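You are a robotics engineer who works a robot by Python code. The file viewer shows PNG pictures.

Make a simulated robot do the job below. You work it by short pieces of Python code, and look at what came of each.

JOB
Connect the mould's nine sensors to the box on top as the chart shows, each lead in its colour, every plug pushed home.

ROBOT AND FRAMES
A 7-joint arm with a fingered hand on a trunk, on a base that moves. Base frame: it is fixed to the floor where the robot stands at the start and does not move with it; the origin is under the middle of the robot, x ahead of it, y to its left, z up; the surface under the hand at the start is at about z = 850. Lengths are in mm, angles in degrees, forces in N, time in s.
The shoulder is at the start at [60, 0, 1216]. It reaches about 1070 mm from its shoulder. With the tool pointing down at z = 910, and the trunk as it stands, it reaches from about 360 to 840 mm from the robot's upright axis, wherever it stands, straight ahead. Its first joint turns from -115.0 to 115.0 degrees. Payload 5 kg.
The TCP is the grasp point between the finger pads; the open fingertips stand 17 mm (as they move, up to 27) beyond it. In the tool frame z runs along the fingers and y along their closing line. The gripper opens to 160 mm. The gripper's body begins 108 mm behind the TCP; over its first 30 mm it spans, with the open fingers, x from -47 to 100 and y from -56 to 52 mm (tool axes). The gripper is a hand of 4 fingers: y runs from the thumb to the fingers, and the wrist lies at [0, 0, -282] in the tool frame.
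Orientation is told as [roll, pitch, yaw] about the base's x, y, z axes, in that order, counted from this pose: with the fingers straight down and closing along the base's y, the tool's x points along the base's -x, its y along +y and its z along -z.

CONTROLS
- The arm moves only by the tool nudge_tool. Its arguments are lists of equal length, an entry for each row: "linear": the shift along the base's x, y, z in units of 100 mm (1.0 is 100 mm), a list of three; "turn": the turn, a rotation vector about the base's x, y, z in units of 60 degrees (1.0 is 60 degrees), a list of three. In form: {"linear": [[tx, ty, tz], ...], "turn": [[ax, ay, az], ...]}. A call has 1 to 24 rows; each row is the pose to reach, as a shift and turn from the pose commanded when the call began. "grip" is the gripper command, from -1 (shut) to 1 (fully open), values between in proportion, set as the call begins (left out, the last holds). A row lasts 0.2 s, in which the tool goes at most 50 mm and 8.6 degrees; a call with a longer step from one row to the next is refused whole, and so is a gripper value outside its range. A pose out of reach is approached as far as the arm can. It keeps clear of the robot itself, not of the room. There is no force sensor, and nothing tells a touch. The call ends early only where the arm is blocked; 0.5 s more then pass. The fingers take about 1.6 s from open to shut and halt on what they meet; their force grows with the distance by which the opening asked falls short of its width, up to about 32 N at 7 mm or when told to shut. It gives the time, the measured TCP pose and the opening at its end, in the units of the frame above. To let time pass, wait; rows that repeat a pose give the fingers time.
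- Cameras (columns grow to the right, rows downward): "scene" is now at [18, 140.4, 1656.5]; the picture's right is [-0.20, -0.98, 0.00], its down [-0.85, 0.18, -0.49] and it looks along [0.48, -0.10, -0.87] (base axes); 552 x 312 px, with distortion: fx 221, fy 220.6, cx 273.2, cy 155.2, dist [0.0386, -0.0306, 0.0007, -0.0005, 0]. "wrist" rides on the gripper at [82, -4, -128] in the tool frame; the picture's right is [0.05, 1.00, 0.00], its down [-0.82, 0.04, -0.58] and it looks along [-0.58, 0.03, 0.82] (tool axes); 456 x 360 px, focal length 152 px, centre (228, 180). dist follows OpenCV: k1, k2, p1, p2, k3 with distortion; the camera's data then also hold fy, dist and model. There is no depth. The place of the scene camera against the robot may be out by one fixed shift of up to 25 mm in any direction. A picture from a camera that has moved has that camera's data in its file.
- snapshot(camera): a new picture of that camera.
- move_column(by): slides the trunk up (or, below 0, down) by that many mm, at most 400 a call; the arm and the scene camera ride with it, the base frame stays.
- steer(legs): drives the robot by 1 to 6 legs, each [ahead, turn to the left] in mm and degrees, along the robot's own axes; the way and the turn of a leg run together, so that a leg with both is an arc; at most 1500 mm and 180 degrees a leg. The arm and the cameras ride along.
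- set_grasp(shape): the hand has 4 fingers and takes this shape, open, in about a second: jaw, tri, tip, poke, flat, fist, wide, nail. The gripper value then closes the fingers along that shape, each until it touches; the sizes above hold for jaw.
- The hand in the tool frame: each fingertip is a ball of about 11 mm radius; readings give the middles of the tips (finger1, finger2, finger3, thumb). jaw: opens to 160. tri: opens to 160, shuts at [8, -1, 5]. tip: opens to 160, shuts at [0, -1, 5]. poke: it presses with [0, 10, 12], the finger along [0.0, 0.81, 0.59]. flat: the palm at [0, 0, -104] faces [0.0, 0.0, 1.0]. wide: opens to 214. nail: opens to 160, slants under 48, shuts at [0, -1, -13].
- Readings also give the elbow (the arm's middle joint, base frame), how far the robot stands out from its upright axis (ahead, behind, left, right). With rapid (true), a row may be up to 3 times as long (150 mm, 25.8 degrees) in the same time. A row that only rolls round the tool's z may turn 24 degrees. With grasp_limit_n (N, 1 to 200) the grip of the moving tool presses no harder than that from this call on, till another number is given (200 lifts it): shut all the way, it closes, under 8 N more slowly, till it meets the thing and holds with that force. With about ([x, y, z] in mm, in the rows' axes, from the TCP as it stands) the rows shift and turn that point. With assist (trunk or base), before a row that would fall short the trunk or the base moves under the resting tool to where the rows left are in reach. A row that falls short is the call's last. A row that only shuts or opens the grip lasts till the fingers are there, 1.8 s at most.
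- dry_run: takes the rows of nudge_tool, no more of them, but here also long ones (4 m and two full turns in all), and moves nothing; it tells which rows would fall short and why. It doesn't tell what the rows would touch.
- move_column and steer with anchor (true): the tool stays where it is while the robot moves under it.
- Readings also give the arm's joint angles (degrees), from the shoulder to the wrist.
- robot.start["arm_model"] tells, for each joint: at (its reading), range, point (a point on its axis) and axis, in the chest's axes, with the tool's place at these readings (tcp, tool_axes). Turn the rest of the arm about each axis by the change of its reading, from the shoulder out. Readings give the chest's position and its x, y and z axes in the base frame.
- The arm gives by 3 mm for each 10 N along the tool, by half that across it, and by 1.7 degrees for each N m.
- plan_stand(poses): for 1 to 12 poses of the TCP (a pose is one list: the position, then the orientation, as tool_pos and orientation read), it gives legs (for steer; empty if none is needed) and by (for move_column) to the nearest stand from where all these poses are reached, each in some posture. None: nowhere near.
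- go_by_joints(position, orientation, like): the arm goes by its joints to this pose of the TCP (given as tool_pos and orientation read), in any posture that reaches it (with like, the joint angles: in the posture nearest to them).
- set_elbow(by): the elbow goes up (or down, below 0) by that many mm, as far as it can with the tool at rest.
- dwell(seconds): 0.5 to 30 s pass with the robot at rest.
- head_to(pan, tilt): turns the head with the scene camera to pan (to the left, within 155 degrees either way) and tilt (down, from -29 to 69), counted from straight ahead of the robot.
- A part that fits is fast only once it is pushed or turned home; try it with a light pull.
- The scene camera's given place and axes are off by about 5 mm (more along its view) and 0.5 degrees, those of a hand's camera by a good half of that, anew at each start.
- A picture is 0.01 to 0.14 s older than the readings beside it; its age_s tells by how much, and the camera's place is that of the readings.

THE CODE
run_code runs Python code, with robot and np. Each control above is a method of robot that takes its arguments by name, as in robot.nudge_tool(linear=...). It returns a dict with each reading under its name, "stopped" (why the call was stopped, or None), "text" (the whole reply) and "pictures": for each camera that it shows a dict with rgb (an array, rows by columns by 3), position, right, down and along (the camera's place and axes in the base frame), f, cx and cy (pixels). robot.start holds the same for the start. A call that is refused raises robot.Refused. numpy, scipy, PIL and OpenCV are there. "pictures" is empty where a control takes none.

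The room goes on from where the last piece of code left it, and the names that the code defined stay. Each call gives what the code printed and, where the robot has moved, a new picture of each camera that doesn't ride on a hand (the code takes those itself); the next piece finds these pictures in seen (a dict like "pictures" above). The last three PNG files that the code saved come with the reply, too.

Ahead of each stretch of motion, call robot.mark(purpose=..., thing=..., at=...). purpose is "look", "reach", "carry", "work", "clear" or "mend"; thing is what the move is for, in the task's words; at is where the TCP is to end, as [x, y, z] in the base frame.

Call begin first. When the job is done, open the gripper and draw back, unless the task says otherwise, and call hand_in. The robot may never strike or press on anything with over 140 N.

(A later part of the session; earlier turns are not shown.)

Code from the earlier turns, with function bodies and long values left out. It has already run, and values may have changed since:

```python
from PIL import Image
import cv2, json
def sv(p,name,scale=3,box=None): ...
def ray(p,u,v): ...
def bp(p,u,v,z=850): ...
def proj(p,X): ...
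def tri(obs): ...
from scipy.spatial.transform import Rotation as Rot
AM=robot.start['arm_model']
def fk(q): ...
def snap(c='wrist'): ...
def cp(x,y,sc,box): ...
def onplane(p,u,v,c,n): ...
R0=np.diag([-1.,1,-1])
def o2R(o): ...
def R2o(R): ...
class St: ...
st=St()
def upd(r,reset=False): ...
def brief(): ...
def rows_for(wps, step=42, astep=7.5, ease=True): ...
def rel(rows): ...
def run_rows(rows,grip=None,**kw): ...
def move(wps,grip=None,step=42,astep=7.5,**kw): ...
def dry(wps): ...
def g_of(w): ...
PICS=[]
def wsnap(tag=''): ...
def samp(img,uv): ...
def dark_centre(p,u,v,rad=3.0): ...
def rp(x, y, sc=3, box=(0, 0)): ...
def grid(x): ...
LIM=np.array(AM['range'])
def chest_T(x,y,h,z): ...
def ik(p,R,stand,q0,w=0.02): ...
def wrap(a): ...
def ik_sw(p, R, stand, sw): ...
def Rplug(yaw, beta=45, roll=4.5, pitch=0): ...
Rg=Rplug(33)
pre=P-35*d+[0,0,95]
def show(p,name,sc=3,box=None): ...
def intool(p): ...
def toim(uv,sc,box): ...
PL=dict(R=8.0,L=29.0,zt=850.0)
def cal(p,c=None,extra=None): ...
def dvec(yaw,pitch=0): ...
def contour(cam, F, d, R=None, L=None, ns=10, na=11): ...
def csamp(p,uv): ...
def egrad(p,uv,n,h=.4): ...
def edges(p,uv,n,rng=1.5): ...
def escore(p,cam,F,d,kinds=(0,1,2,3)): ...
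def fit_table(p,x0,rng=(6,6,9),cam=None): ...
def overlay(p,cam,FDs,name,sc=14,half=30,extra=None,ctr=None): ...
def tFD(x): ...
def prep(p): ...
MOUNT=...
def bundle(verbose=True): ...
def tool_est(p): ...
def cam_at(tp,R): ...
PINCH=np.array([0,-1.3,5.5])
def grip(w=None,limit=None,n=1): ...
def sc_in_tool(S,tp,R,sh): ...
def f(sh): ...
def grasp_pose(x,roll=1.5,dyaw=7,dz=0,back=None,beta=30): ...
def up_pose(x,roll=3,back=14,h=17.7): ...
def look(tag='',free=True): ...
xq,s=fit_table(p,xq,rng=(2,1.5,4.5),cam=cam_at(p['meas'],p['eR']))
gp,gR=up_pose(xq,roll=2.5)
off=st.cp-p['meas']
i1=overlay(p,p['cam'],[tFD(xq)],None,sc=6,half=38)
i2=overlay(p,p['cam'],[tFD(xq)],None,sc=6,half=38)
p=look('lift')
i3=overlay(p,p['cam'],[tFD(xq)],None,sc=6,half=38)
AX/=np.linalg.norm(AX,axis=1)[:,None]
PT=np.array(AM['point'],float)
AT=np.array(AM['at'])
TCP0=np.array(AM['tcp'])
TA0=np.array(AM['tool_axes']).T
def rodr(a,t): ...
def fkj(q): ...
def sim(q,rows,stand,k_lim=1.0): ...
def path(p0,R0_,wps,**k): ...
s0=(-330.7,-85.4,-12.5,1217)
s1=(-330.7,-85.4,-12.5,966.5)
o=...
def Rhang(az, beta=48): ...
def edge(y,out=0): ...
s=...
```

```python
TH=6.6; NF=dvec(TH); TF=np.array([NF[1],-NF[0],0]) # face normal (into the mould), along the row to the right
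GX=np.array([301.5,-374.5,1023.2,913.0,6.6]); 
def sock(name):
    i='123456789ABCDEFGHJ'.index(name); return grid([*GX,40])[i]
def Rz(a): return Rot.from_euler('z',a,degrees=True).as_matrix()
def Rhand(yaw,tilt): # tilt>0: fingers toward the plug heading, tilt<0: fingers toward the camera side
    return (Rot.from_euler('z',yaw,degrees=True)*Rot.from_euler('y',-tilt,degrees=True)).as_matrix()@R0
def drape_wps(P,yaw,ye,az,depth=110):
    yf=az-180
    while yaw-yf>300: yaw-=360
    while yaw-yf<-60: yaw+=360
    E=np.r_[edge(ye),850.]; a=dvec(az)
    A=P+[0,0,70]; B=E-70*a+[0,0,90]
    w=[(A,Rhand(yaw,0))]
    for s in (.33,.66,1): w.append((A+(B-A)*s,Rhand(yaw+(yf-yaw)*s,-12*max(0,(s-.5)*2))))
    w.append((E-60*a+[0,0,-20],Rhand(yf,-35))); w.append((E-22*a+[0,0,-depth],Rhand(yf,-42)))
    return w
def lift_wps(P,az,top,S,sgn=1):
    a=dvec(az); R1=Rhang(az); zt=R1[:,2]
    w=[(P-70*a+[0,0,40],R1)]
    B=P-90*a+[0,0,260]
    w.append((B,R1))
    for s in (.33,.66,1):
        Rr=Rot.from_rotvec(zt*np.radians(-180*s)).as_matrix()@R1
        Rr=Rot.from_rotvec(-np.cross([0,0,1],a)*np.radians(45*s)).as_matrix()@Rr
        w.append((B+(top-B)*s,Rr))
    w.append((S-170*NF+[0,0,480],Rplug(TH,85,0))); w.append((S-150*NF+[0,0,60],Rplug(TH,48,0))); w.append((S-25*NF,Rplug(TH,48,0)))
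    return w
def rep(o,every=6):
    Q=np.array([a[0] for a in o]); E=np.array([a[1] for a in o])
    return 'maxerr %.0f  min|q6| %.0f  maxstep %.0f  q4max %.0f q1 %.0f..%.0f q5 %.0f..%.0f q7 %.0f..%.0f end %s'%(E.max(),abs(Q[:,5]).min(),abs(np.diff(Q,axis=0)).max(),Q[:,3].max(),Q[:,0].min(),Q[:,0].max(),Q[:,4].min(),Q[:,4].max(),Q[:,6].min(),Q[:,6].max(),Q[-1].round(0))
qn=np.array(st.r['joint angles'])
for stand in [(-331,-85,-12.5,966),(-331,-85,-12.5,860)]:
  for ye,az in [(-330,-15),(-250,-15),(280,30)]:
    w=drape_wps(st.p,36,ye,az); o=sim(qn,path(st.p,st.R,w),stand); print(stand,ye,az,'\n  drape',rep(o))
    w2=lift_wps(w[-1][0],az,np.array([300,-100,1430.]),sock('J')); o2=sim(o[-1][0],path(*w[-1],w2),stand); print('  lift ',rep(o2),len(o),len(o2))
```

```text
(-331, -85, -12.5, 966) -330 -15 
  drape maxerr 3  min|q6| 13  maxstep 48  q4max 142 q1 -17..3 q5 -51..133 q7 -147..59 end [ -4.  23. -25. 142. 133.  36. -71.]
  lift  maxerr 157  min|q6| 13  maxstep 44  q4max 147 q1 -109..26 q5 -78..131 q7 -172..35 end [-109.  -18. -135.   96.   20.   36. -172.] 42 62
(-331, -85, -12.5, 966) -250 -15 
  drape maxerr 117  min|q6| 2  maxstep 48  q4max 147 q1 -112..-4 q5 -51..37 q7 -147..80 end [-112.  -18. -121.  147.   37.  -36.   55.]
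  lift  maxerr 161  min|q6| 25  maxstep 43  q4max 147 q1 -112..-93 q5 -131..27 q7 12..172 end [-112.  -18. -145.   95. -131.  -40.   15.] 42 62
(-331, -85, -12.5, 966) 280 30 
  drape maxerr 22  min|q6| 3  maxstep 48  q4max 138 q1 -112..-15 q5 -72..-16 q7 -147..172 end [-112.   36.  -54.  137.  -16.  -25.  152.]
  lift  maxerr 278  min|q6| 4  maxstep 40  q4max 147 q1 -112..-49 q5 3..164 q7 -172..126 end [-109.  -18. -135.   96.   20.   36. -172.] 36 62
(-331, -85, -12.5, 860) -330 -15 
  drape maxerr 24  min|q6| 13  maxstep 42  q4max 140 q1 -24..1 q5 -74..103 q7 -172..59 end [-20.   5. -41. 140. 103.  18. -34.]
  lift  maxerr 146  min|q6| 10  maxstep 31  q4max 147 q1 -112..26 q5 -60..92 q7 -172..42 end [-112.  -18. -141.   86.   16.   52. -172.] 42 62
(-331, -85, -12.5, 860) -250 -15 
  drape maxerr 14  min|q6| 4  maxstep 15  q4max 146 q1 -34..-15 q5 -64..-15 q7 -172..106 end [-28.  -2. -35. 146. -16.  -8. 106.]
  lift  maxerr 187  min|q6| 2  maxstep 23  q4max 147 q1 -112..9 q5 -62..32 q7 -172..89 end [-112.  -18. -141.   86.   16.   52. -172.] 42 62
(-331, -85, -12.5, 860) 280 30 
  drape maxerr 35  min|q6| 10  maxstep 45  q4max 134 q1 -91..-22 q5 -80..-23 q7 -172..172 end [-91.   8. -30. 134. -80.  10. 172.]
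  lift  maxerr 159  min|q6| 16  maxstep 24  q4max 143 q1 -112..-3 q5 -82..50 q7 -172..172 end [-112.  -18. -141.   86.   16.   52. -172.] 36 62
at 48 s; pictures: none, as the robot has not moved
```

```python
def lift_wps(P,az,S,ytop=None):
    a=dvec(az); R1=Rhang(az); zt=R1[:,2]
    w=[(P-40*a+[0,0,40],R1)]
    A=P-70*a+[0,0,130]; B=P-70*a+[0,0,400]
    w.append((A,R1))
    for s in (.33,.66,1):
        w.append((A+(B-A)*s,Rot.from_rotvec(zt*np.radians(-180*s)).as_matrix()@R1))
    top=P-50*a; top[2]=1420
    w.append((top,Rplug(az,85,0)))
    Q=S-130*NF; Q[2]=1330
    w.append((Q,Rplug(TH,78,0))); w.append((S-110*NF+[0,0,60],Rplug(TH,48,0))); w.append((S-25*NF,Rplug(TH,48,0)))
    return w
def q_for(p,R,stand,sw=15):
    a=ik_sw(p,R,stand,sw); q=a[0]; return sim(q,[(np.array(p,float),R)],stand)[-1][0]
for stand in [(-600,-250,20,966),(-600,-250,20,880),(-560,-200,15,900),(-650,-300,20,900)]:
  for ye,az in [(-100,10),(-100,-5),(0,15)]:
    P=np.array([stand[0]+740*np.cos(np.radians(stand[2])),stand[1]+740*np.sin(np.radians(stand[2])),950]); 
    q0=q_for(P,Rhand(-90,0),stand)
    w=drape_wps(P,-90,ye,az); o=sim(q0,path(P,Rhand(-90,0),w),stand); print(stand,ye,az,'\n  drape',rep(o))
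    for sk in 'JA':
        w2=lift_wps(w[-1][0],az,sock(sk)); o2=sim(o[-1][0],path(*w[-1],w2),stand); print('  lift ',sk,rep(o2),len(o2))
```

```text
(-600, -250, 20, 966) -100 10 
  drape maxerr 0  min|q6| 1  maxstep 15  q4max 108 q1 5..12 q5 -48..-2 q7 -17..97 end [  9.  38.  -1. 107.  -2.  -8.  97.]
  lift  J maxerr 0  min|q6| 0  maxstep 15  q4max 118 q1 9..65 q5 -20..57 q7 -172..97 end [  42.   51.  -11.   56.   41.   48. -167.] 60
  lift  A maxerr 0  min|q6| 0  maxstep 9  q4max 118 q1 9..54 q5 -20..40 q7 -141..97 end [  26.   32.    7.   90.   12.   13. -115.] 53
(-600, -250, 20, 966) -100 -5 
  drape maxerr 0  min|q6| 3  maxstep 14  q4max 106 q1 -19..9 q5 -48..-22 q7 -17..143 end [-19.  43. -29. 105. -23.  -3. 143.]
  lift  J maxerr 1  min|q6| 1  maxstep 30  q4max 115 q1 -30..65 q5 -76..65 q7 -172..143 end [  42.   51.  -11.   56.   41.   48. -167.] 61
  lift  A maxerr 0  min|q6| 1  maxstep 34  q4max 115 q1 -30..-0 q5 -76..64 q7 -159..143 end [  -2.   36.  -33.   90.   64.   26. -159.] 54
(-600, -250, 20, 966) 0 15 
  drape maxerr 0  min|q6| 1  maxstep 15  q4max 105 q1 -5..6 q5 -48..-9 q7 -17..109 end [ -5.  39.  -8. 104.  -9.  -6. 109.]
  lift  J maxerr 0  min|q6| 2  maxstep 19  q4max 115 q1 -7..65 q5 -26..59 q7 -172..108 end [  42.   51.  -11.   56.   41.   48. -167.] 62
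  lift  A maxerr 0  min|q6| 2  maxstep 11  q4max 115 q1 -7..41 q5 -26..39 q7 -140..108 end [  22.   32.    1.   90.   24.   14. -126.] 55
(-600, -250, 20, 880) -100 10 
  drape maxerr 422  min|q6| 142  maxstep 11  q4max 19 q1 -0..24 q5 -75..-57 q7 -42..1 end [ 24.  98.  -9.   2. -73. 164. -19.]
  lift  J maxerr 442  min|q6| 83  maxstep 15  q4max 2 q1 11..56 q5 -77..-23 q7 -172..-27 end [  43.   78.   37.    2.  -42.  100. -158.] 60
  lift  A maxerr 442  min|q6| 149  maxstep 10  q4max 2 q1 10..28 q5 -83..-66 q7 -172..-27 end [  20.   87.    5.    2.  -80.  164. -172.] 53
(-600, -250, 20, 880) -100 -5 
  drape maxerr 414  min|q6| 142  maxstep 8  q4max 19 q1 -0..21 q5 -75..-57 q7 -42..19 end [ 21.  96. -23.   2. -74. 164.   5.]
  lift  J maxerr 431  min|q6| 83  maxstep 15  q4max 2 q1 3..56 q5 -75..-15 q7 -172..-2 end [  45.   79.   25.    2.  -30.  100. -156.] 61
  lift  A maxerr 431  min|q6| 139  maxstep 13  q4max 2 q1 3..26 q5 -83..-62 q7 -172..-2 end [  20.   87.    5.    2.  -80.  164. -172.] 54
(-600, -250, 20, 880) 0 15 
  drape maxerr 424  min|q6| 142  maxstep 13  q4max 19 q1 -0..14 q5 -75..-57 q7 -42..8 end [ 14.  99. -11.   2. -74. 164. -11.]
  lift  J maxerr 443  min|q6| 83  maxstep 15  q4max 2 q1 1..56 q5 -75..-21 q7 -172..-19 end [  44.   78.   34.    2.  -38.  100. -158.] 62
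  lift  A maxerr 443  min|q6| 142  maxstep 13  q4max 2 q1 1..23 q5 -83..-64 q7 -172..-19 end [  20.   87.    5.    2.  -80.  164. -172.] 55
(-560, -200, 15, 900) -100 10 
  drape maxerr 421  min|q6| 129  maxstep 25  q4max 31 q1 -0..27 q5 -76..-52 q7 -54..-18 end [ 27.  96. -12.   2. -73. 164. -35.]
  lift  J maxerr 456  min|q6| 96  maxstep 18  q4max 2 q1 11..53 q5 -86..-43 q7 -172..-43 end [  36.   77.   68.    2.  -78.  110. -172.] 60
  lift  A maxerr 456  min|q6| 164  maxstep 7  q4max 2 q1 11..31 q5 -84..-74 q7 -172..-43 end [  21.   87.    2.    2.  -81.  164. -172.] 53
(-560, -200, 15, 900) -100 -5 
  drape maxerr 421  min|q6| 129  maxstep 25  q4max 31 q1 -0..24 q5 -76..-52 q7 -50..-1 end [ 24.  92. -26.   2. -74. 164. -12.]
  lift  J maxerr 452  min|q6| 96  maxstep 18  q4max 2 q1 9..54 q5 -76..-20 q7 -172..-19 end [  38.   79.   57.    2.  -67.  112. -172.] 61
  lift  A maxerr 452  min|q6| 164  maxstep 7  q4max 2 q1 9..25 q5 -84..-70 q7 -172..-19 end [  21.   87.    2.    2.  -81.  164. -172.] 54
(-560, -200, 15, 900) 0 15 
  drape maxerr 426  min|q6| 129  maxstep 25  q4max 31 q1 -0..18 q5 -75..-52 q7 -51..-12 end [ 18.  96. -14.   2. -73. 164. -29.]
  lift  J maxerr 457  min|q6| 96  maxstep 18  q4max 2 q1 4..52 q5 -87..-45 q7 -172..-37 end [  36.   77.   69.    2.  -79.  109. -172.] 62
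  lift  A maxerr 457  min|q6| 164  maxstep 7  q4max 2 q1 4..23 q5 -84..-74 q7 -172..-37 end [  21.   87.    2.    2.  -81.  164. -172.] 55
(-650, -300, 20, 900) -100 10 
  drape maxerr 442  min|q6| 129  maxstep 25  q4max 31 q1 -0..14 q5 -75..-52 q7 -45..26 end [ 14. 103.  -8.   2. -74. 164.   4.]
  lift  J maxerr 455  min|q6| 78  maxstep 17  q4max 2 q1 2..49 q5 -76..-24 q7 -166..-3 end [  41.   77.   33.    2.  -34.   83. -146.] 60
  lift  A maxerr 455  min|q6| 130  maxstep 11  q4max 2 q1 2..20 q5 -79..-61 q7 -172..-3 end [  15.   88.    9.    2.  -71.  153. -161.] 53
(-650, -300, 20, 900) -100 -5 
  drape maxerr 426  min|q6| 129  maxstep 25  q4max 31 q1 -0..11 q5 -77..-52 q7 -45..46 end [ 11. 101. -19.   2. -75. 164.  28.]
  lift  J maxerr 437  min|q6| 78  maxstep 17  q4max 2 q1 -4..49 q5 -77..-18 q7 -164..22 end [  41.   77.   27.    2.  -27.   83. -146.] 61
  lift  A maxerr 445  min|q6| 117  maxstep 11  q4max 2 q1 -4..21 q5 -78..-59 q7 -172..22 end [  16.   88.    8.    2.  -70.  153. -160.] 54
(-650, -300, 20, 900) 0 15 
  drape maxerr 445  min|q6| 129  maxstep 25  q4max 31 q1 -1..4 q5 -74..-52 q7 -45..40 end [  4. 103.  -9.   2. -74. 164.  12.]
  lift  J maxerr 456  min|q6| 78  maxstep 17  q4max 2 q1 -6..49 q5 -76..-23 q7 -166..6 end [  41.   77.   33.    2.  -33.   83. -146.] 62
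  lift  A maxerr 456  min|q6| 121  maxstep 11  q4max 2 q1 -6..19 q5 -79..-59 q7 -172..6 end [  16.   88.    9.    2.  -71.  153. -161.] 55
at 48 s; pictures: none, as the robot has not moved
```

```python
SS=(-600,-320,41,966)
P=np.array([-600+740*np.cos(np.radians(30)),-320+740*np.sin(np.radians(30)),950]); q0=q_for(P,Rhand(-90,0),SS)
for ye,az in [(-80,18),(-80,12),(0,20)]:
    w=drape_wps(P,-90,ye,az); o=sim(q0,path(P,Rhand(-90,0),w),SS); print(ye,az,'\n  drape',rep(o))
    for sk in 'JA':
        w2=lift_wps(w[-1][0],az,sock(sk)); o2=sim(o[-1][0],path(*w[-1],w2),SS); print('  lift ',sk,rep(o2),len(o2))
robot.mark(purpose='carry',thing='pink lead, first plug',at=[405,22,950])
move([(st.cp+[-20,-14,62],st.cR)],step=16); brief(); p=look('lift2'); print(p['tips'])
show(p,'w.png',2); overlay(p,p['cam'],[],'a.png',sc=10,half=38,ctr=proj(p['cam'],p['ep']+p['eR']@[0,0,13])[0]);
```

```text
-80 18 
  drape maxerr 0  min|q6| 2  maxstep 15  q4max 103 q1 17..32 q5 -48..-1 q7 -8..89 end [ 31.  40.   5. 102.  -1.  -5.  89.]
  lift  J maxerr 0  min|q6| 1  maxstep 17  q4max 113 q1 31..104 q5 -34..53 q7 -162..89 end [  73.   49.   16.   61.   14.   36. -147.] 60
  lift  A maxerr 0  min|q6| 1  maxstep 17  q4max 113 q1 31..104 q5 -44..37 q7 -132..89 end [ 54.  36.  24.  87. -44.  17. -65.] 53
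-80 12 
  drape maxerr 0  min|q6| 2  maxstep 15  q4max 103 q1 17..27 q5 -48..-8 q7 -8..107 end [ 18.  41.  -8. 102.  -8.  -5. 107.]
  lift  J maxerr 0  min|q6| 1  maxstep 20  q4max 113 q1 17..75 q5 -28..56 q7 -172..107 end [  56.   49.  -17.   61.   47.   46. -166.] 61
  lift  A maxerr 0  min|q6| 1  maxstep 9  q4max 113 q1 17..63 q5 -28..15 q7 -113..107 end [ 43.  34.   8.  87. -12.  14. -90.] 54
0 20 
  drape maxerr 0  min|q6| 3  maxstep 16  q4max 100 q1 17..24 q5 -48..-9 q7 -8..103 end [ 17.  42.  -3.  99.  -9.  -3. 103.]
  lift  J maxerr 0  min|q6| 0  maxstep 26  q4max 110 q1 17..88 q5 -36..53 q7 -167..103 end [  67.   49.    5.   61.   26.   38. -155.] 62
  lift  A maxerr 0  min|q6| 0  maxstep 11  q4max 110 q1 17..80 q5 -36..15 q7 -112..103 end [ 48.  34.  15.  87. -27.  15. -77.] 55
t 49.3 pos [406.9, 22.3, 950.5] ori [2.4, -0.2, 36.3] w 11.4 cmd-meas [ 0.01  2.1  -1.52] q [-12.6, 45.6, 20.8, 48.8, -46.6, 107.1, -144.9] stop None
[[29.6, 99.7, 2.0], [-0.1, 13.0, 6.2], [-29.9, 102.9, 0.8], [-0.5, -19.7, 4.7]]
at 49 s; pictures: scene, w.png, a.png
```

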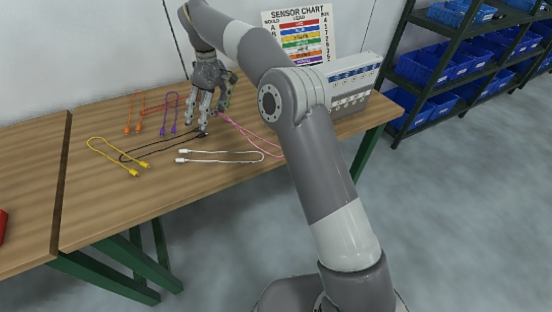

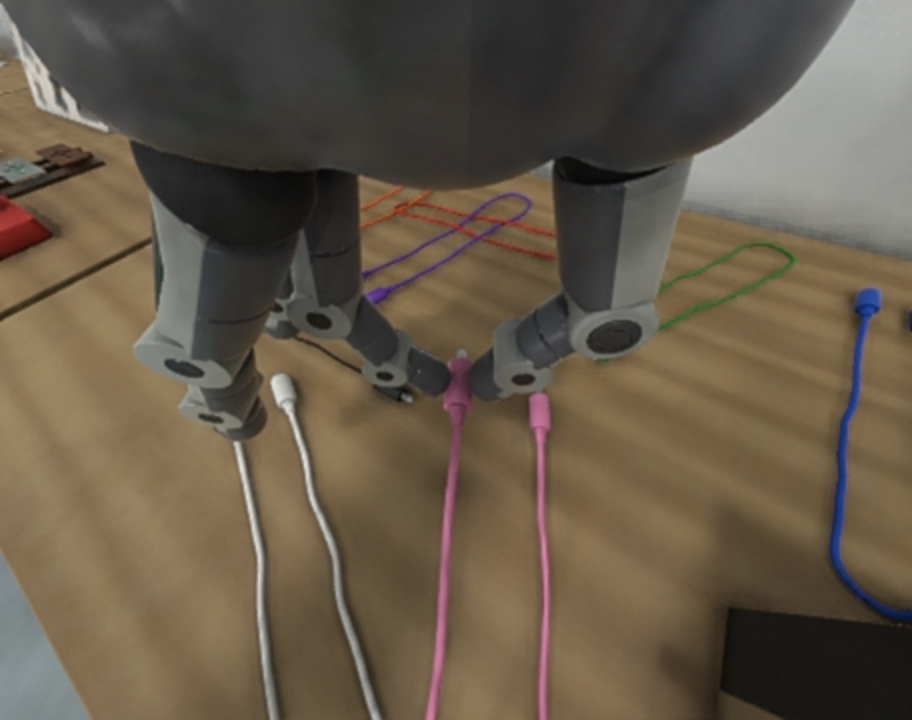

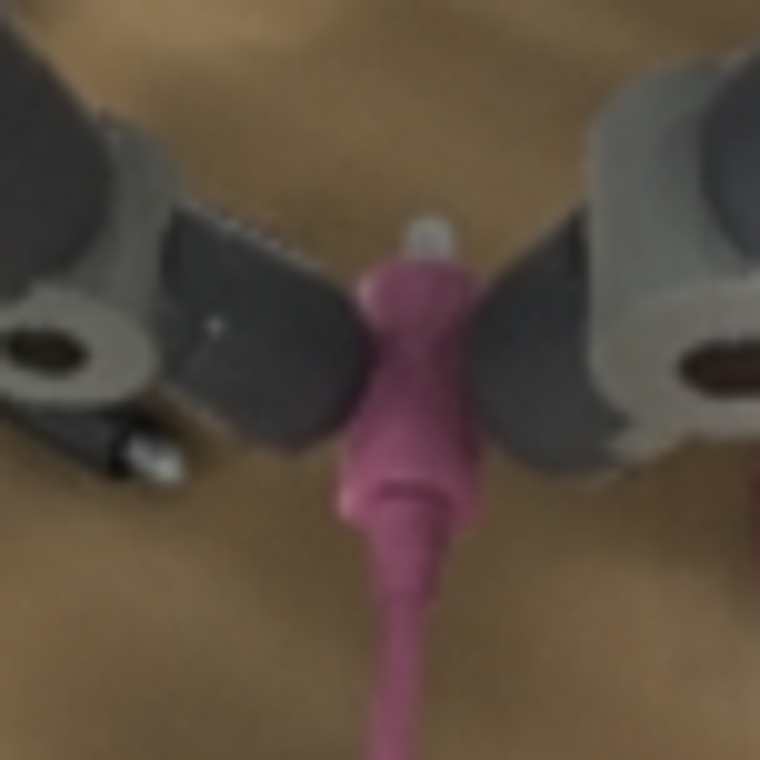

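```python
AZ=18; YE=-80
B=np.r_[edge(YE),850.]-70*dvec(AZ)+[0,0,90]
A=st.cp.copy(); yf=AZ-180
wps=[(A+(B-A)*s+np.array([0,25,0])*np.sin(np.pi*s),Rhand(36+(yf-36)*s,0)) for s in (.25,.5,.75,1)]
print(dry(wps)); o=sim(st.r['joint angles'],rows_for(wps),(-331,-85,-12.5,966)); print(rep(o))
robot.mark(purpose='carry',thing='pink lead, first plug',at=list(B))
move(wps); brief()
if not st.r['stopped']:
    r=robot.steer(legs=[[0,53.5],[-357,0]],anchor=True); upd(r,True); print(r['text'])
    upd(robot.head_to(pan=-38,tilt=38))
    p=look('edge'); show(p,'w.png',2)
```

```text
would fall short: row 11, 12 (row 11: joint 7 at its end (1 is at the shoulder); short by 11.0 mm and 117.0 degrees; another posture of the arm reaches the last pose; with assist the robot looks for a place from which the rows are in reach)
fingertips at the last pose, as now bent (base frame): [[173.0, -189.0, 939.0], [118.0, -115.0, 935.0], [117.0, -210.0, 940.0], [108.0, -85.0, 937.0]]
maxerr 0  min|q6| 76  maxstep 8  q4max 119 q1 -17..-12 q5 -44..-22 q7 -136..50 end [-15.  -4.  -3. 119. -22.  76.  50.]
t 55.8 pos [112.8, -104.0, 939.9] ori [0.0, 0.3, -162.0] w 0.1 cmd-meas [2.07 2.37 0.1 ] q [-14.0, -4.0, -2.2, 119.4, -21.4, 75.9, 50.0] stop None
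t: 71.1
tool_pos: [119.2, -99.1, 939.7]
orientation: [-0.2, 0.1, -161.7]
width: 0.1
shape: tip
fingertips: [[29.6, 99.7, 2.0], [0.5, 7.0, 5.5], [-29.6, 99.1, 1.6], [0.5, -12.1, 3.8]]
joint angles: [15.9, 44.8, -23.6, 52.4, -15.6, 103.1, 47.0]
elbow: [-273.7, -164.3, 1215.9]
trunk travel left (down, up): [-575.0, 415.0]
robot x, y, heading: [-591.0, -318.0, 41.9]
stands out: [779.0, 302.0, 345.0, 430.0]
chest position: [-592.0, -318.6, 967.1]
chest axes: [[0.7437, 0.6686, -0.0001], [-0.6686, 0.7437, 0.0001], [0.0001, 0.0, 1.0]]
head pan, tilt: [-7.9, 48.0]
at 72 s; pictures: scene, w.png
```

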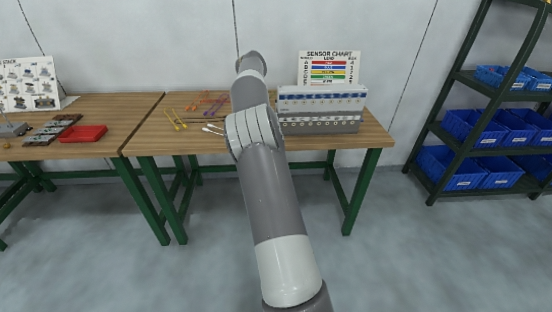

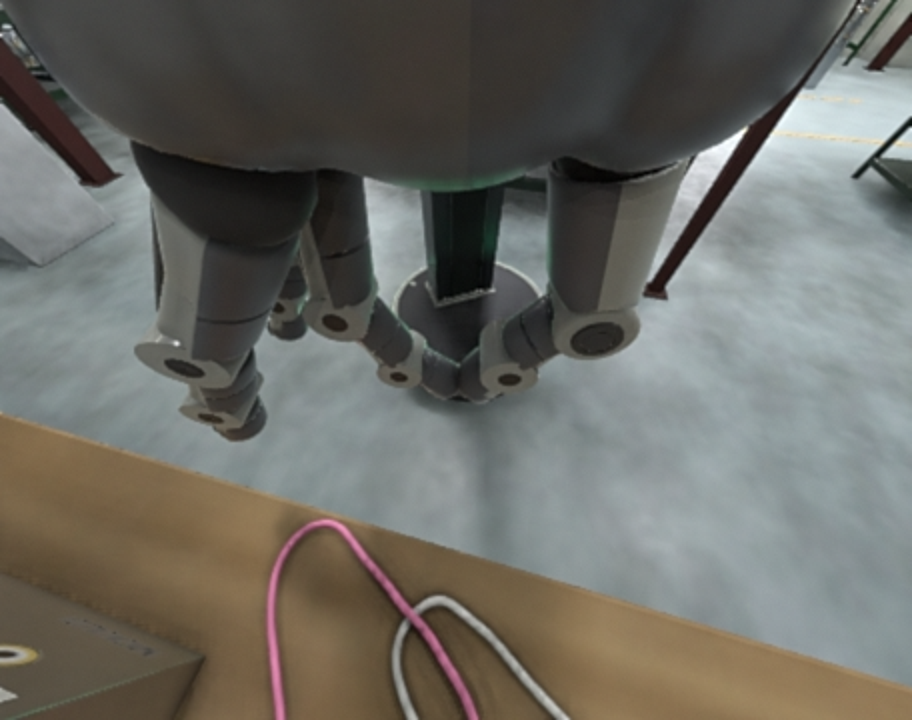

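```python
sv(seen['scene'],'a.png',10,(150,80,290,160))
```

```text
at 72 s; pictures: a.png
```

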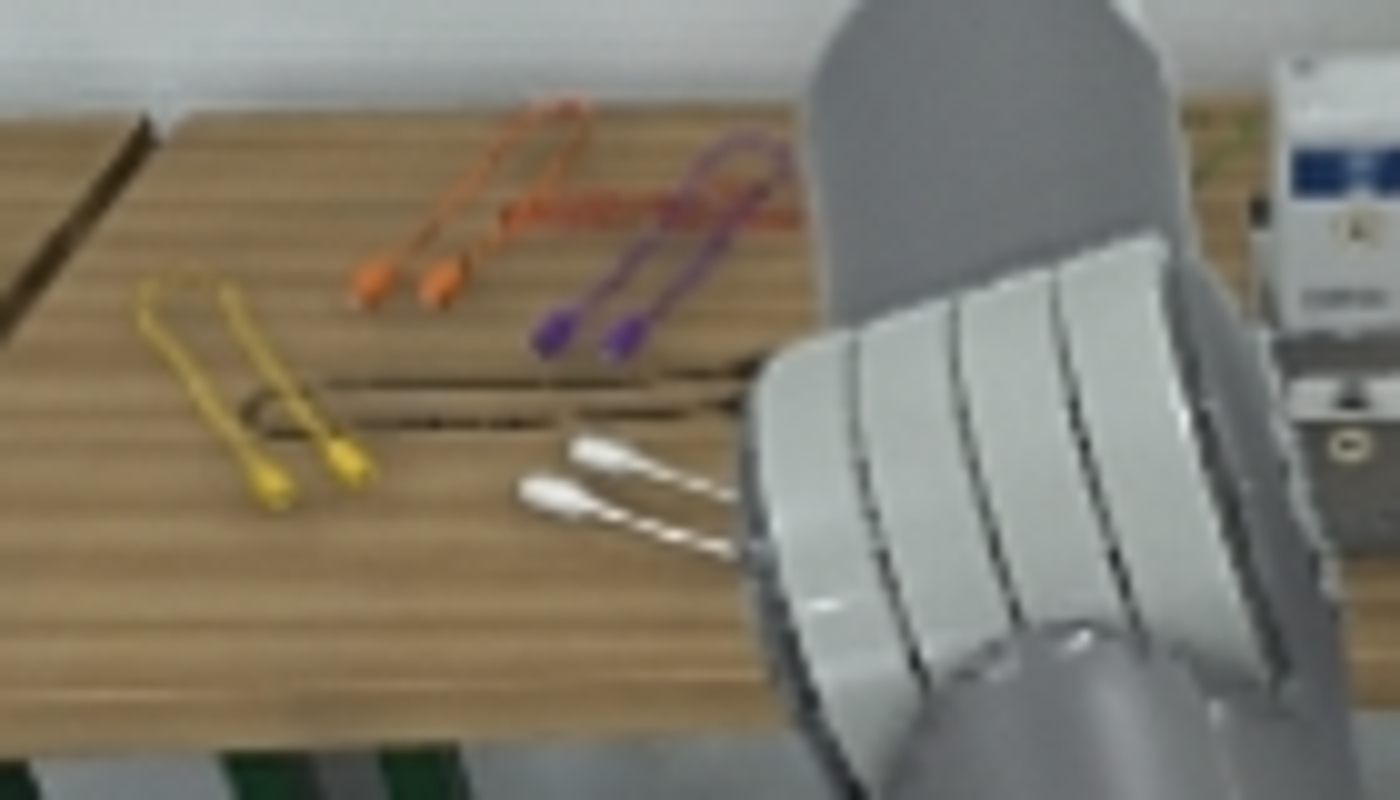

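```python
robot.mark(purpose='mend',thing='pink lead, first plug',at=[360,115,940])
r=robot.steer(legs=[[325,0]]); upd(r,True); brief(); print(r['chest position'],r['robot x, y, heading'])
p=look('find pink'); show(p,'w.png',2.5)
sv(snap('scene'),'a.png',3)
```

```text
t 74.8 pos [359.4, 115.8, 941.1] ori [-0.2, 0.0, -161.8] w 0.1 cmd-meas [0. 0. 0.] q [15.9, 44.8, -23.6, 52.4, -15.6, 103.1, 47.0] stop None
[-349.6, -103.3, 967.0] [-352.0, -100.7, 41.9]
at 75 s; pictures: scene, w.png, a.png
```

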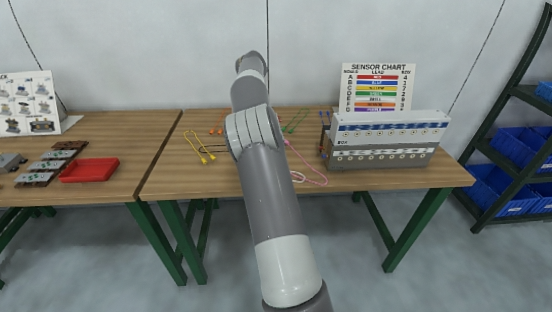

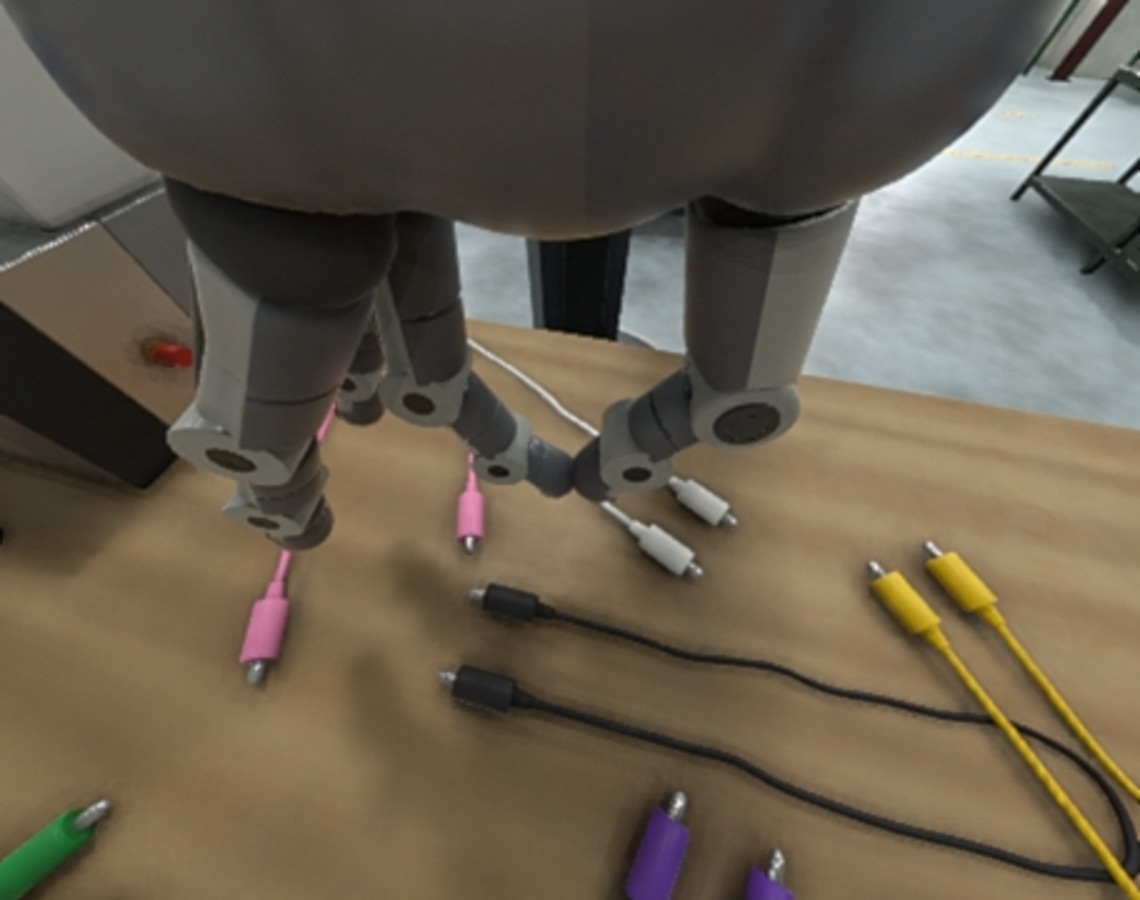

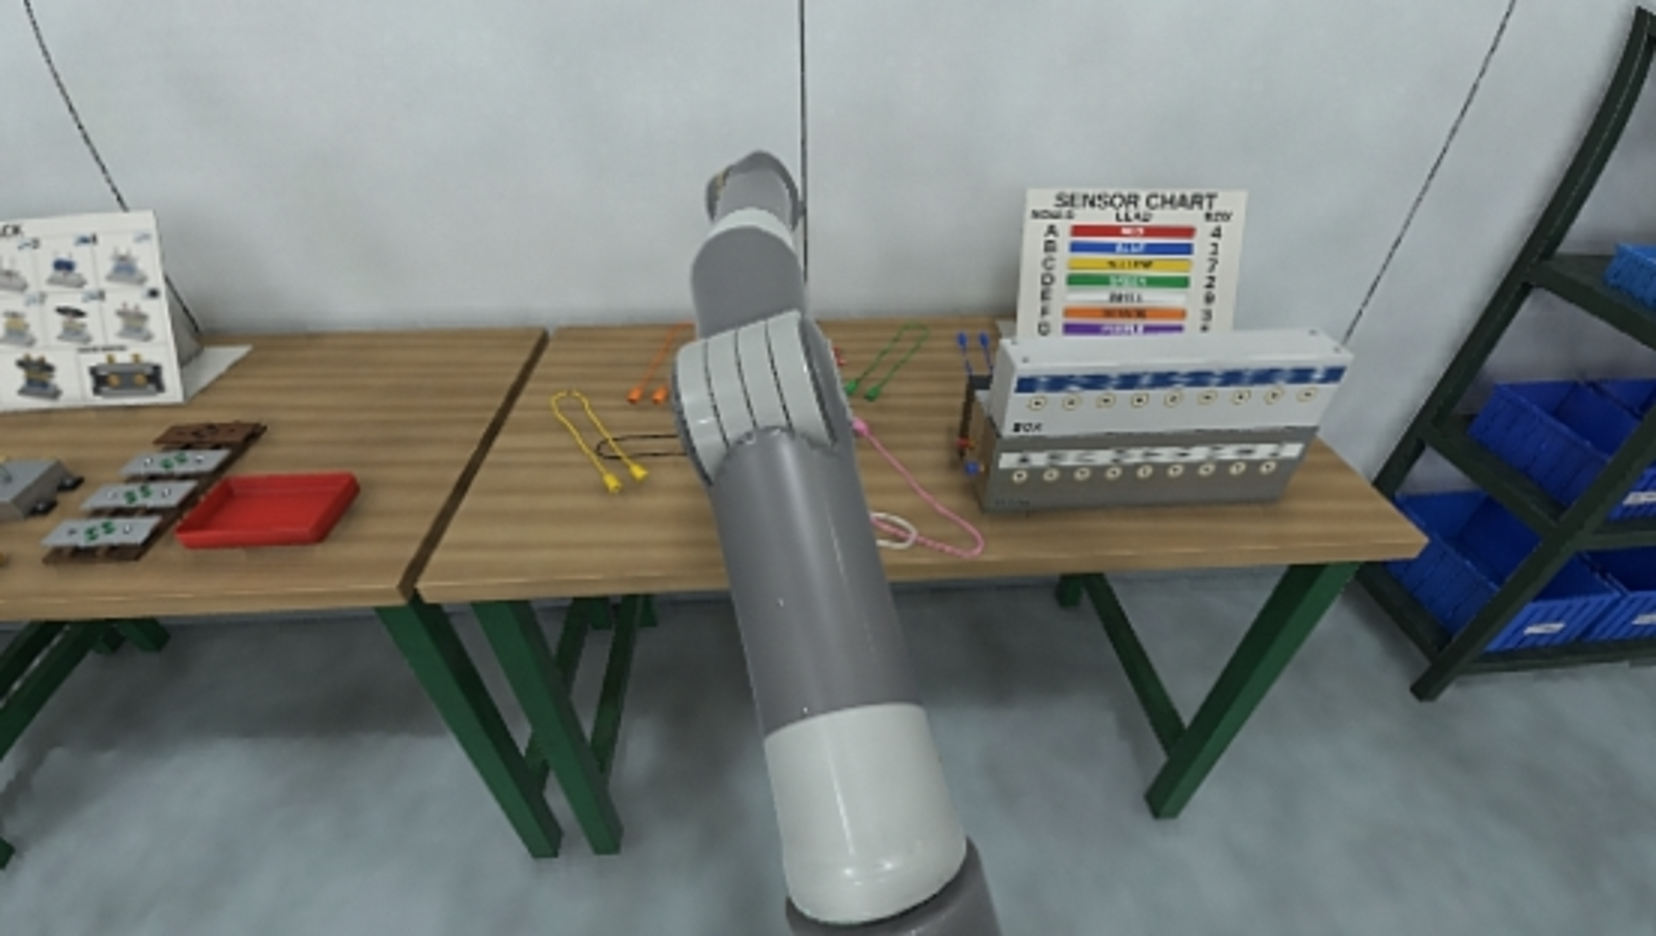

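```python
PL['R']=7.5;PL['L']=28
def topview(p,name=None,x=(100,800),y=(-350,550),sc=1.4,z=852,marks=None):
    cam=p['cam'] if 'cam' in p else p
    xs=np.arange(x[1],x[0],-1/sc);ys=np.arange(y[1],y[0],-1/sc);X,Y=np.meshgrid(xs,ys,indexing='ij')
    P=np.c_[X.ravel(),Y.ravel(),np.full(X.size,z)];uv=proj(cam,P);dep=(P-cam['position'])@cam['along'];uv[dep<=5]=-99
    im=cv2.remap(p['rgb'],uv[:,0].reshape(X.shape).astype(np.float32),uv[:,1].reshape(X.shape).astype(np.float32),cv2.INTER_CUBIC).copy()
    px=lambda a,b:(int((y[1]-b)*sc),int((x[1]-a)*sc))
    for a in range(-1000,1200,100):
        if x[0]<=a<=x[1]: cv2.line(im,px(a,y[0]),px(a,y[1]),(90,90,90),1);cv2.putText(im,str(a),(2,px(a,0)[1]-2),0,.45,(255,255,255),1)
        if y[0]<=a<=y[1]: cv2.line(im,px(x[0],a),px(x[1],a),(90,90,90),1);cv2.putText(im,str(a),(px(0,a)[0]+2,12),0,.45,(255,255,255),1)
    for m in (marks or []): cv2.circle(im,px(m[0],m[1]),int(m[2]*sc),(0,255,255),1)
    if name: Image.fromarray(im).save(name)
    return im
def fit_px(p,a,b,sc,rng=(4,3,4.5)):
    # a: front, b: rear of the body in the shown (rotated, scaled) picture
    A=bp(p['cam'],*rp(*a,sc),857.8);B=bp(p['cam'],*rp(*b,sc),857.8);c=(A+B)/2
    return fit_table(p,[c[0],c[1],np.degrees(np.arctan2(*(A-B)[[1,0]]))],rng=rng,cam=p['cam'])
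xL,s=fit_px(p,(470,538),(471,493),2.5);xR,s2=fit_px(p,(259,664),(272,600),2.5);print(xL,s,xR,s2)
def foot(x,rev=False):
    R=Rhand(x[2]+(180 if rev else 0),0);c=np.array([x[0],x[1],0])
    return [[*(c+R@[a,b,0])[:2],r] for a,b,r in[(0,24,11),(0,48,13),(0,-26,11),(0,-50,14),(30,123,11),(-30,123,11),(30,100,11),(-30,100,11)]]
topview(p,'a.png',x=(150,620),y=(-250,300),sc=2.2,marks=foot(xL,True)+foot(xR,True));
```

```text
[367.31  55.49  28.15] 6.051321202072485 [460.85 -10.61  33.06] 5.659092010993494
at 75 s; pictures: a.png
```

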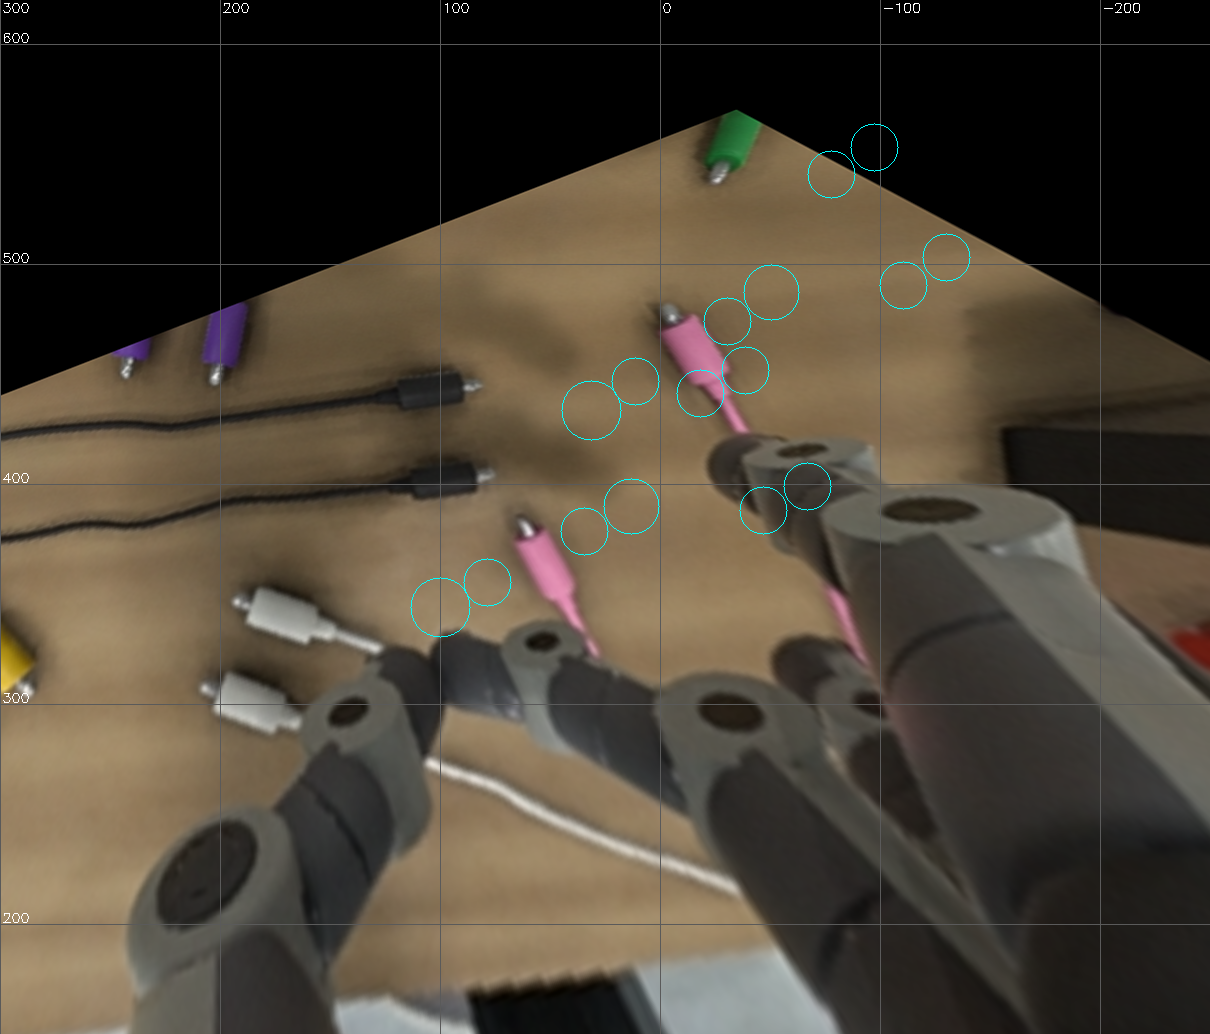

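```python
NP=np.array([0,-1.5,-13.])
def nail_pose(x,yaw,roll=2.5,shift=0):
    R=Rplug(yaw,0,roll); c=np.array([x[0],x[1],0])+dvec(x[2])*shift
    tcp=c-R@np.array([0,-1.5,-8]); tcp[2]=PL['zt']-1.0+0.35*roll
    return tcp,R
gp,gR=nail_pose(xL,-160)
robot.mark(purpose='reach',thing='pink lead, first plug',at=list(gp))
upd(robot.set_grasp(shape='nail'))
move([(gp+[0,0,35],gR)],grip=g_of(26),step=9,grasp_limit_n=200); brief()
p=look('above'); print(p['meas'],p['tips'])
xq,s=fit_table(p,xL,rng=(4,3,4.5),cam=p['cam']); print(xq,s)
overlay(p,p['cam'],[tFD(xq)],'a.png',sc=6,half=80,extra=[p['ep']+p['eR']@np.array(t) for t in p['tips']]);
```

```text
t 78.2 pos [368.0, 51.3, 884.9] ori [2.7, 0.1, -160.2] w 29.4 cmd-meas [-0.06  2.46  0.27] q [18.3, 44.3, -24.0, 61.9, -12.5, 90.7, 45.8] stop None
[367.21  52.03 884.77] [[29.9, 121.1, -10.9], [-0.4, 23.9, -10.7], [-30.2, 123.8, -13.2], [-0.6, -29.7, -13.9]]
[367.84  54.52  26.7 ] 4.4575268431749935
at 78 s; pictures: scene, a.png
```

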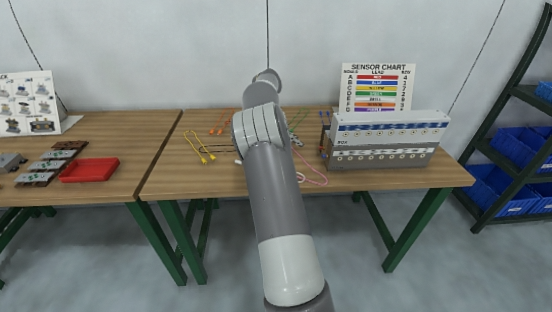

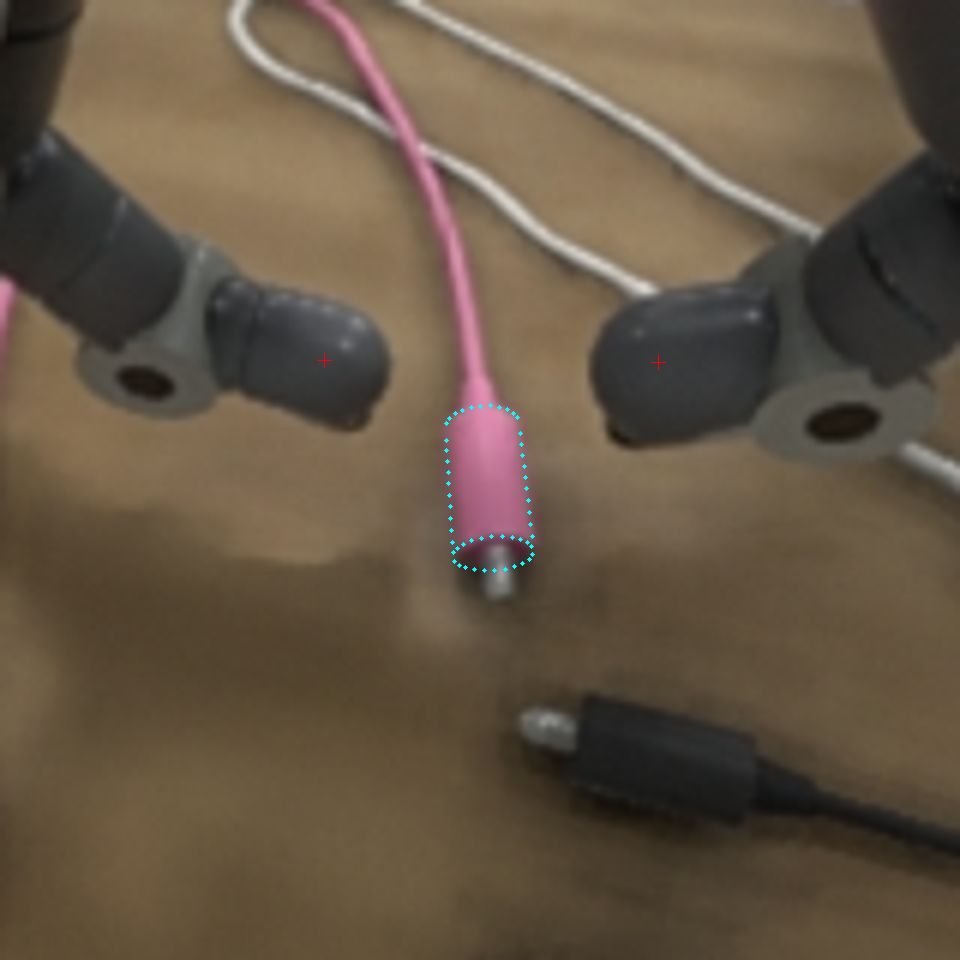

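```python
gp,gR=nail_pose(xq,-158); off=st.cp-p['meas']
move([(gp+off+[0,0,5],gR),(gp+off+[0,0,-1],gR)],step=15); brief()
p=look('down'); print(p['meas'],gp,p['tips'],R2o(gR))
ctr=proj(cal(MOUNT),[0,-1.5,-8])[0]
i1=overlay(p,p['cam'],[],None,sc=6,half=38,ctr=ctr)
grip(limit=5); brief(); p=look('shut'); print(p['meas'],p['tips'])
i2=overlay(p,p['cam'],[],None,sc=6,half=38,ctr=ctr)
robot.mark(purpose='carry',thing='pink lead, first plug',at=list(gp+[0,0,32]))
move([(st.cp+[0,0,32],st.cR)],step=8); brief(); p=look('lift'); print(p['meas'],p['tips'])
i3=overlay(p,p['cam'],[],None,sc=6,half=38,ctr=ctr)
Image.fromarray(np.hstack([i1,i2,i3])).save('a.png')
```

```text
t 79.3 pos [369.2, 55.3, 849.0] ori [2.4, 0.1, -158.4] w 27.3 cmd-meas [ 0.06 -0.77  0.58] q [18.4, 45.9, -23.1, 64.3, -10.1, 85.5, 46.0] stop None
[369.15  55.44 849.74] [368.53  52.8  850.17] [[30.2, 123.1, -13.8], [-0.3, 24.0, -12.0], [-29.8, 124.9, -15.1], [0.2, -25.6, -15.3]] [   2.5   -0.  -158. ]
t 80.8 pos [369.4, 54.9, 848.6] ori [2.6, 0.0, -158.1] w 11.6 cmd-meas [-0.14 -0.37  0.98] q [18.4, 45.9, -23.0, 64.3, -10.2, 85.4, 45.8] stop None
[368.92  54.93 848.79] [[30.0, 115.7, -6.0], [-0.6, 13.9, -11.5], [-29.7, 116.5, -7.2], [0.4, -20.0, -15.7]]
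t 82.1 pos [369.7, 53.3, 881.0] ori [2.5, 0.1, -157.9] w 9.3 cmd-meas [-0.44  1.23  0.58] q [18.5, 44.5, -23.5, 62.0, -12.3, 90.0, 43.9] stop None
[369.13  53.63 880.91] [[28.9, 100.8, 1.4], [-0.4, 12.6, -12.0], [-29.8, 101.0, 1.7], [0.2, -19.8, -14.6]]
at 82 s; pictures: scene, a.png
```

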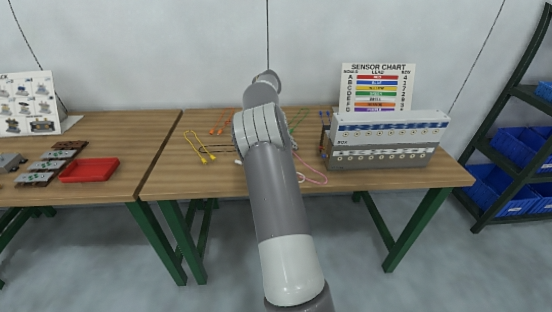

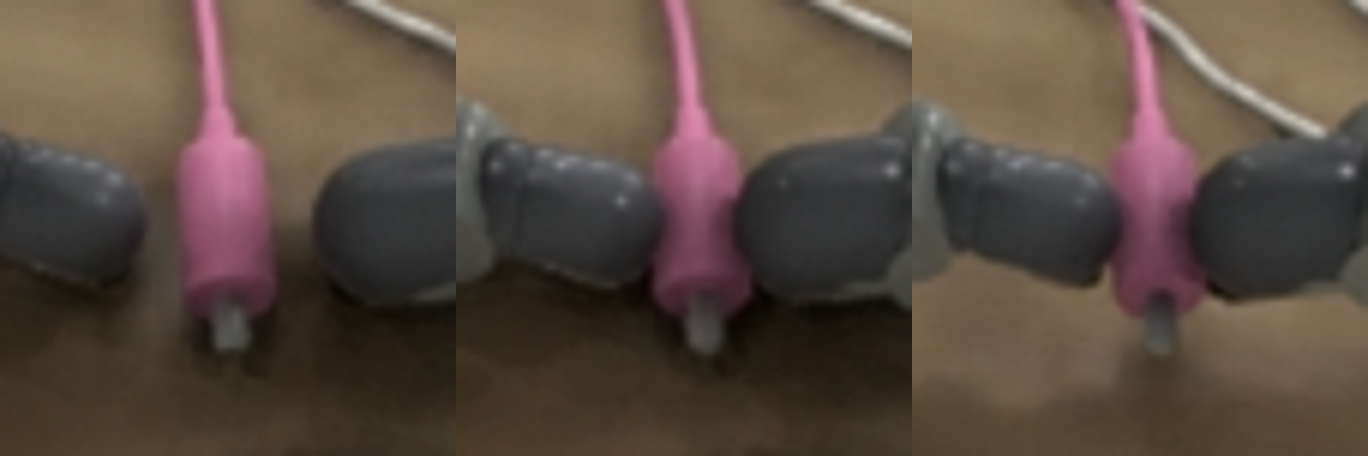

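```python
move([(st.cp+[0,0,24],st.cR)],grip=g_of(5.5),grasp_limit_n=12,step=5); brief(); p=look('firm'); print(p['meas'],p['tips'])
overlay(p,p['cam'],[],'a.png',sc=8,half=38,ctr=ctr);
```

```text
t 83.6 pos [370.3, 54.5, 905.1] ori [2.5, 0.1, -157.9] w 8.4 cmd-meas [-1.04  0.03  0.48] q [18.7, 44.1, -23.8, 59.2, -14.1, 94.2, 42.4] stop None
[369.63  54.56 904.87] [[29.9, 96.2, 4.3], [-0.4, 12.6, -12.0], [-29.3, 95.4, 4.2], [0.0, -19.4, -13.3]]
at 84 s; pictures: scene, a.png
```

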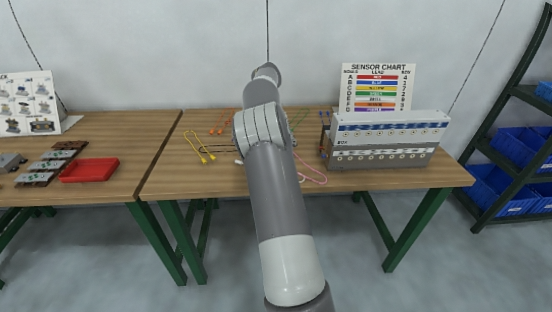

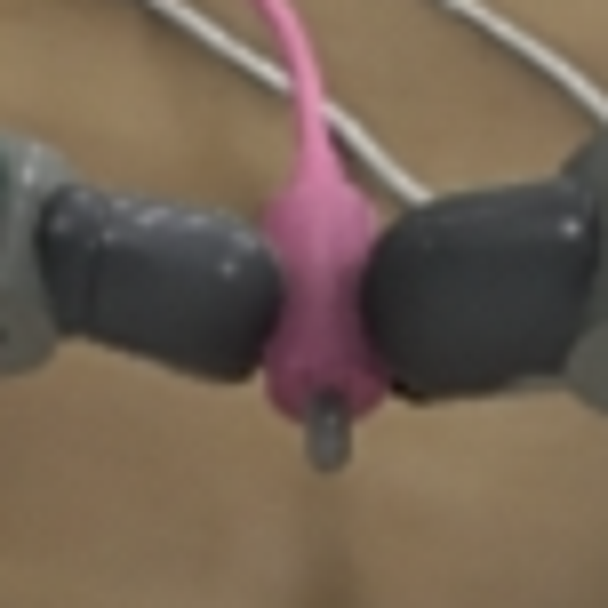

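```python
def pick(tag,n=-1): return [q for q in PICS if q['tag']==tag][n]
seq=[pick('shut'),pick('lift'),pick('firm'),pick('shut',-2),pick('lift',-2),pick('lift2')]
ims=[]
for i,q in enumerate(seq):
    c=proj(cal(MOUNT),[0,-1.5,-8 if i<3 else 12])[0]
    ims.append(overlay(q,q['cam'],[],None,sc=8,half=30,ctr=c))
Image.fromarray(np.vstack([np.hstack(ims[:3]),np.hstack(ims[3:])])).save('a.png')
show(p,'w.png',2.5)
```

```text
at 84 s; pictures: a.png, w.png
```

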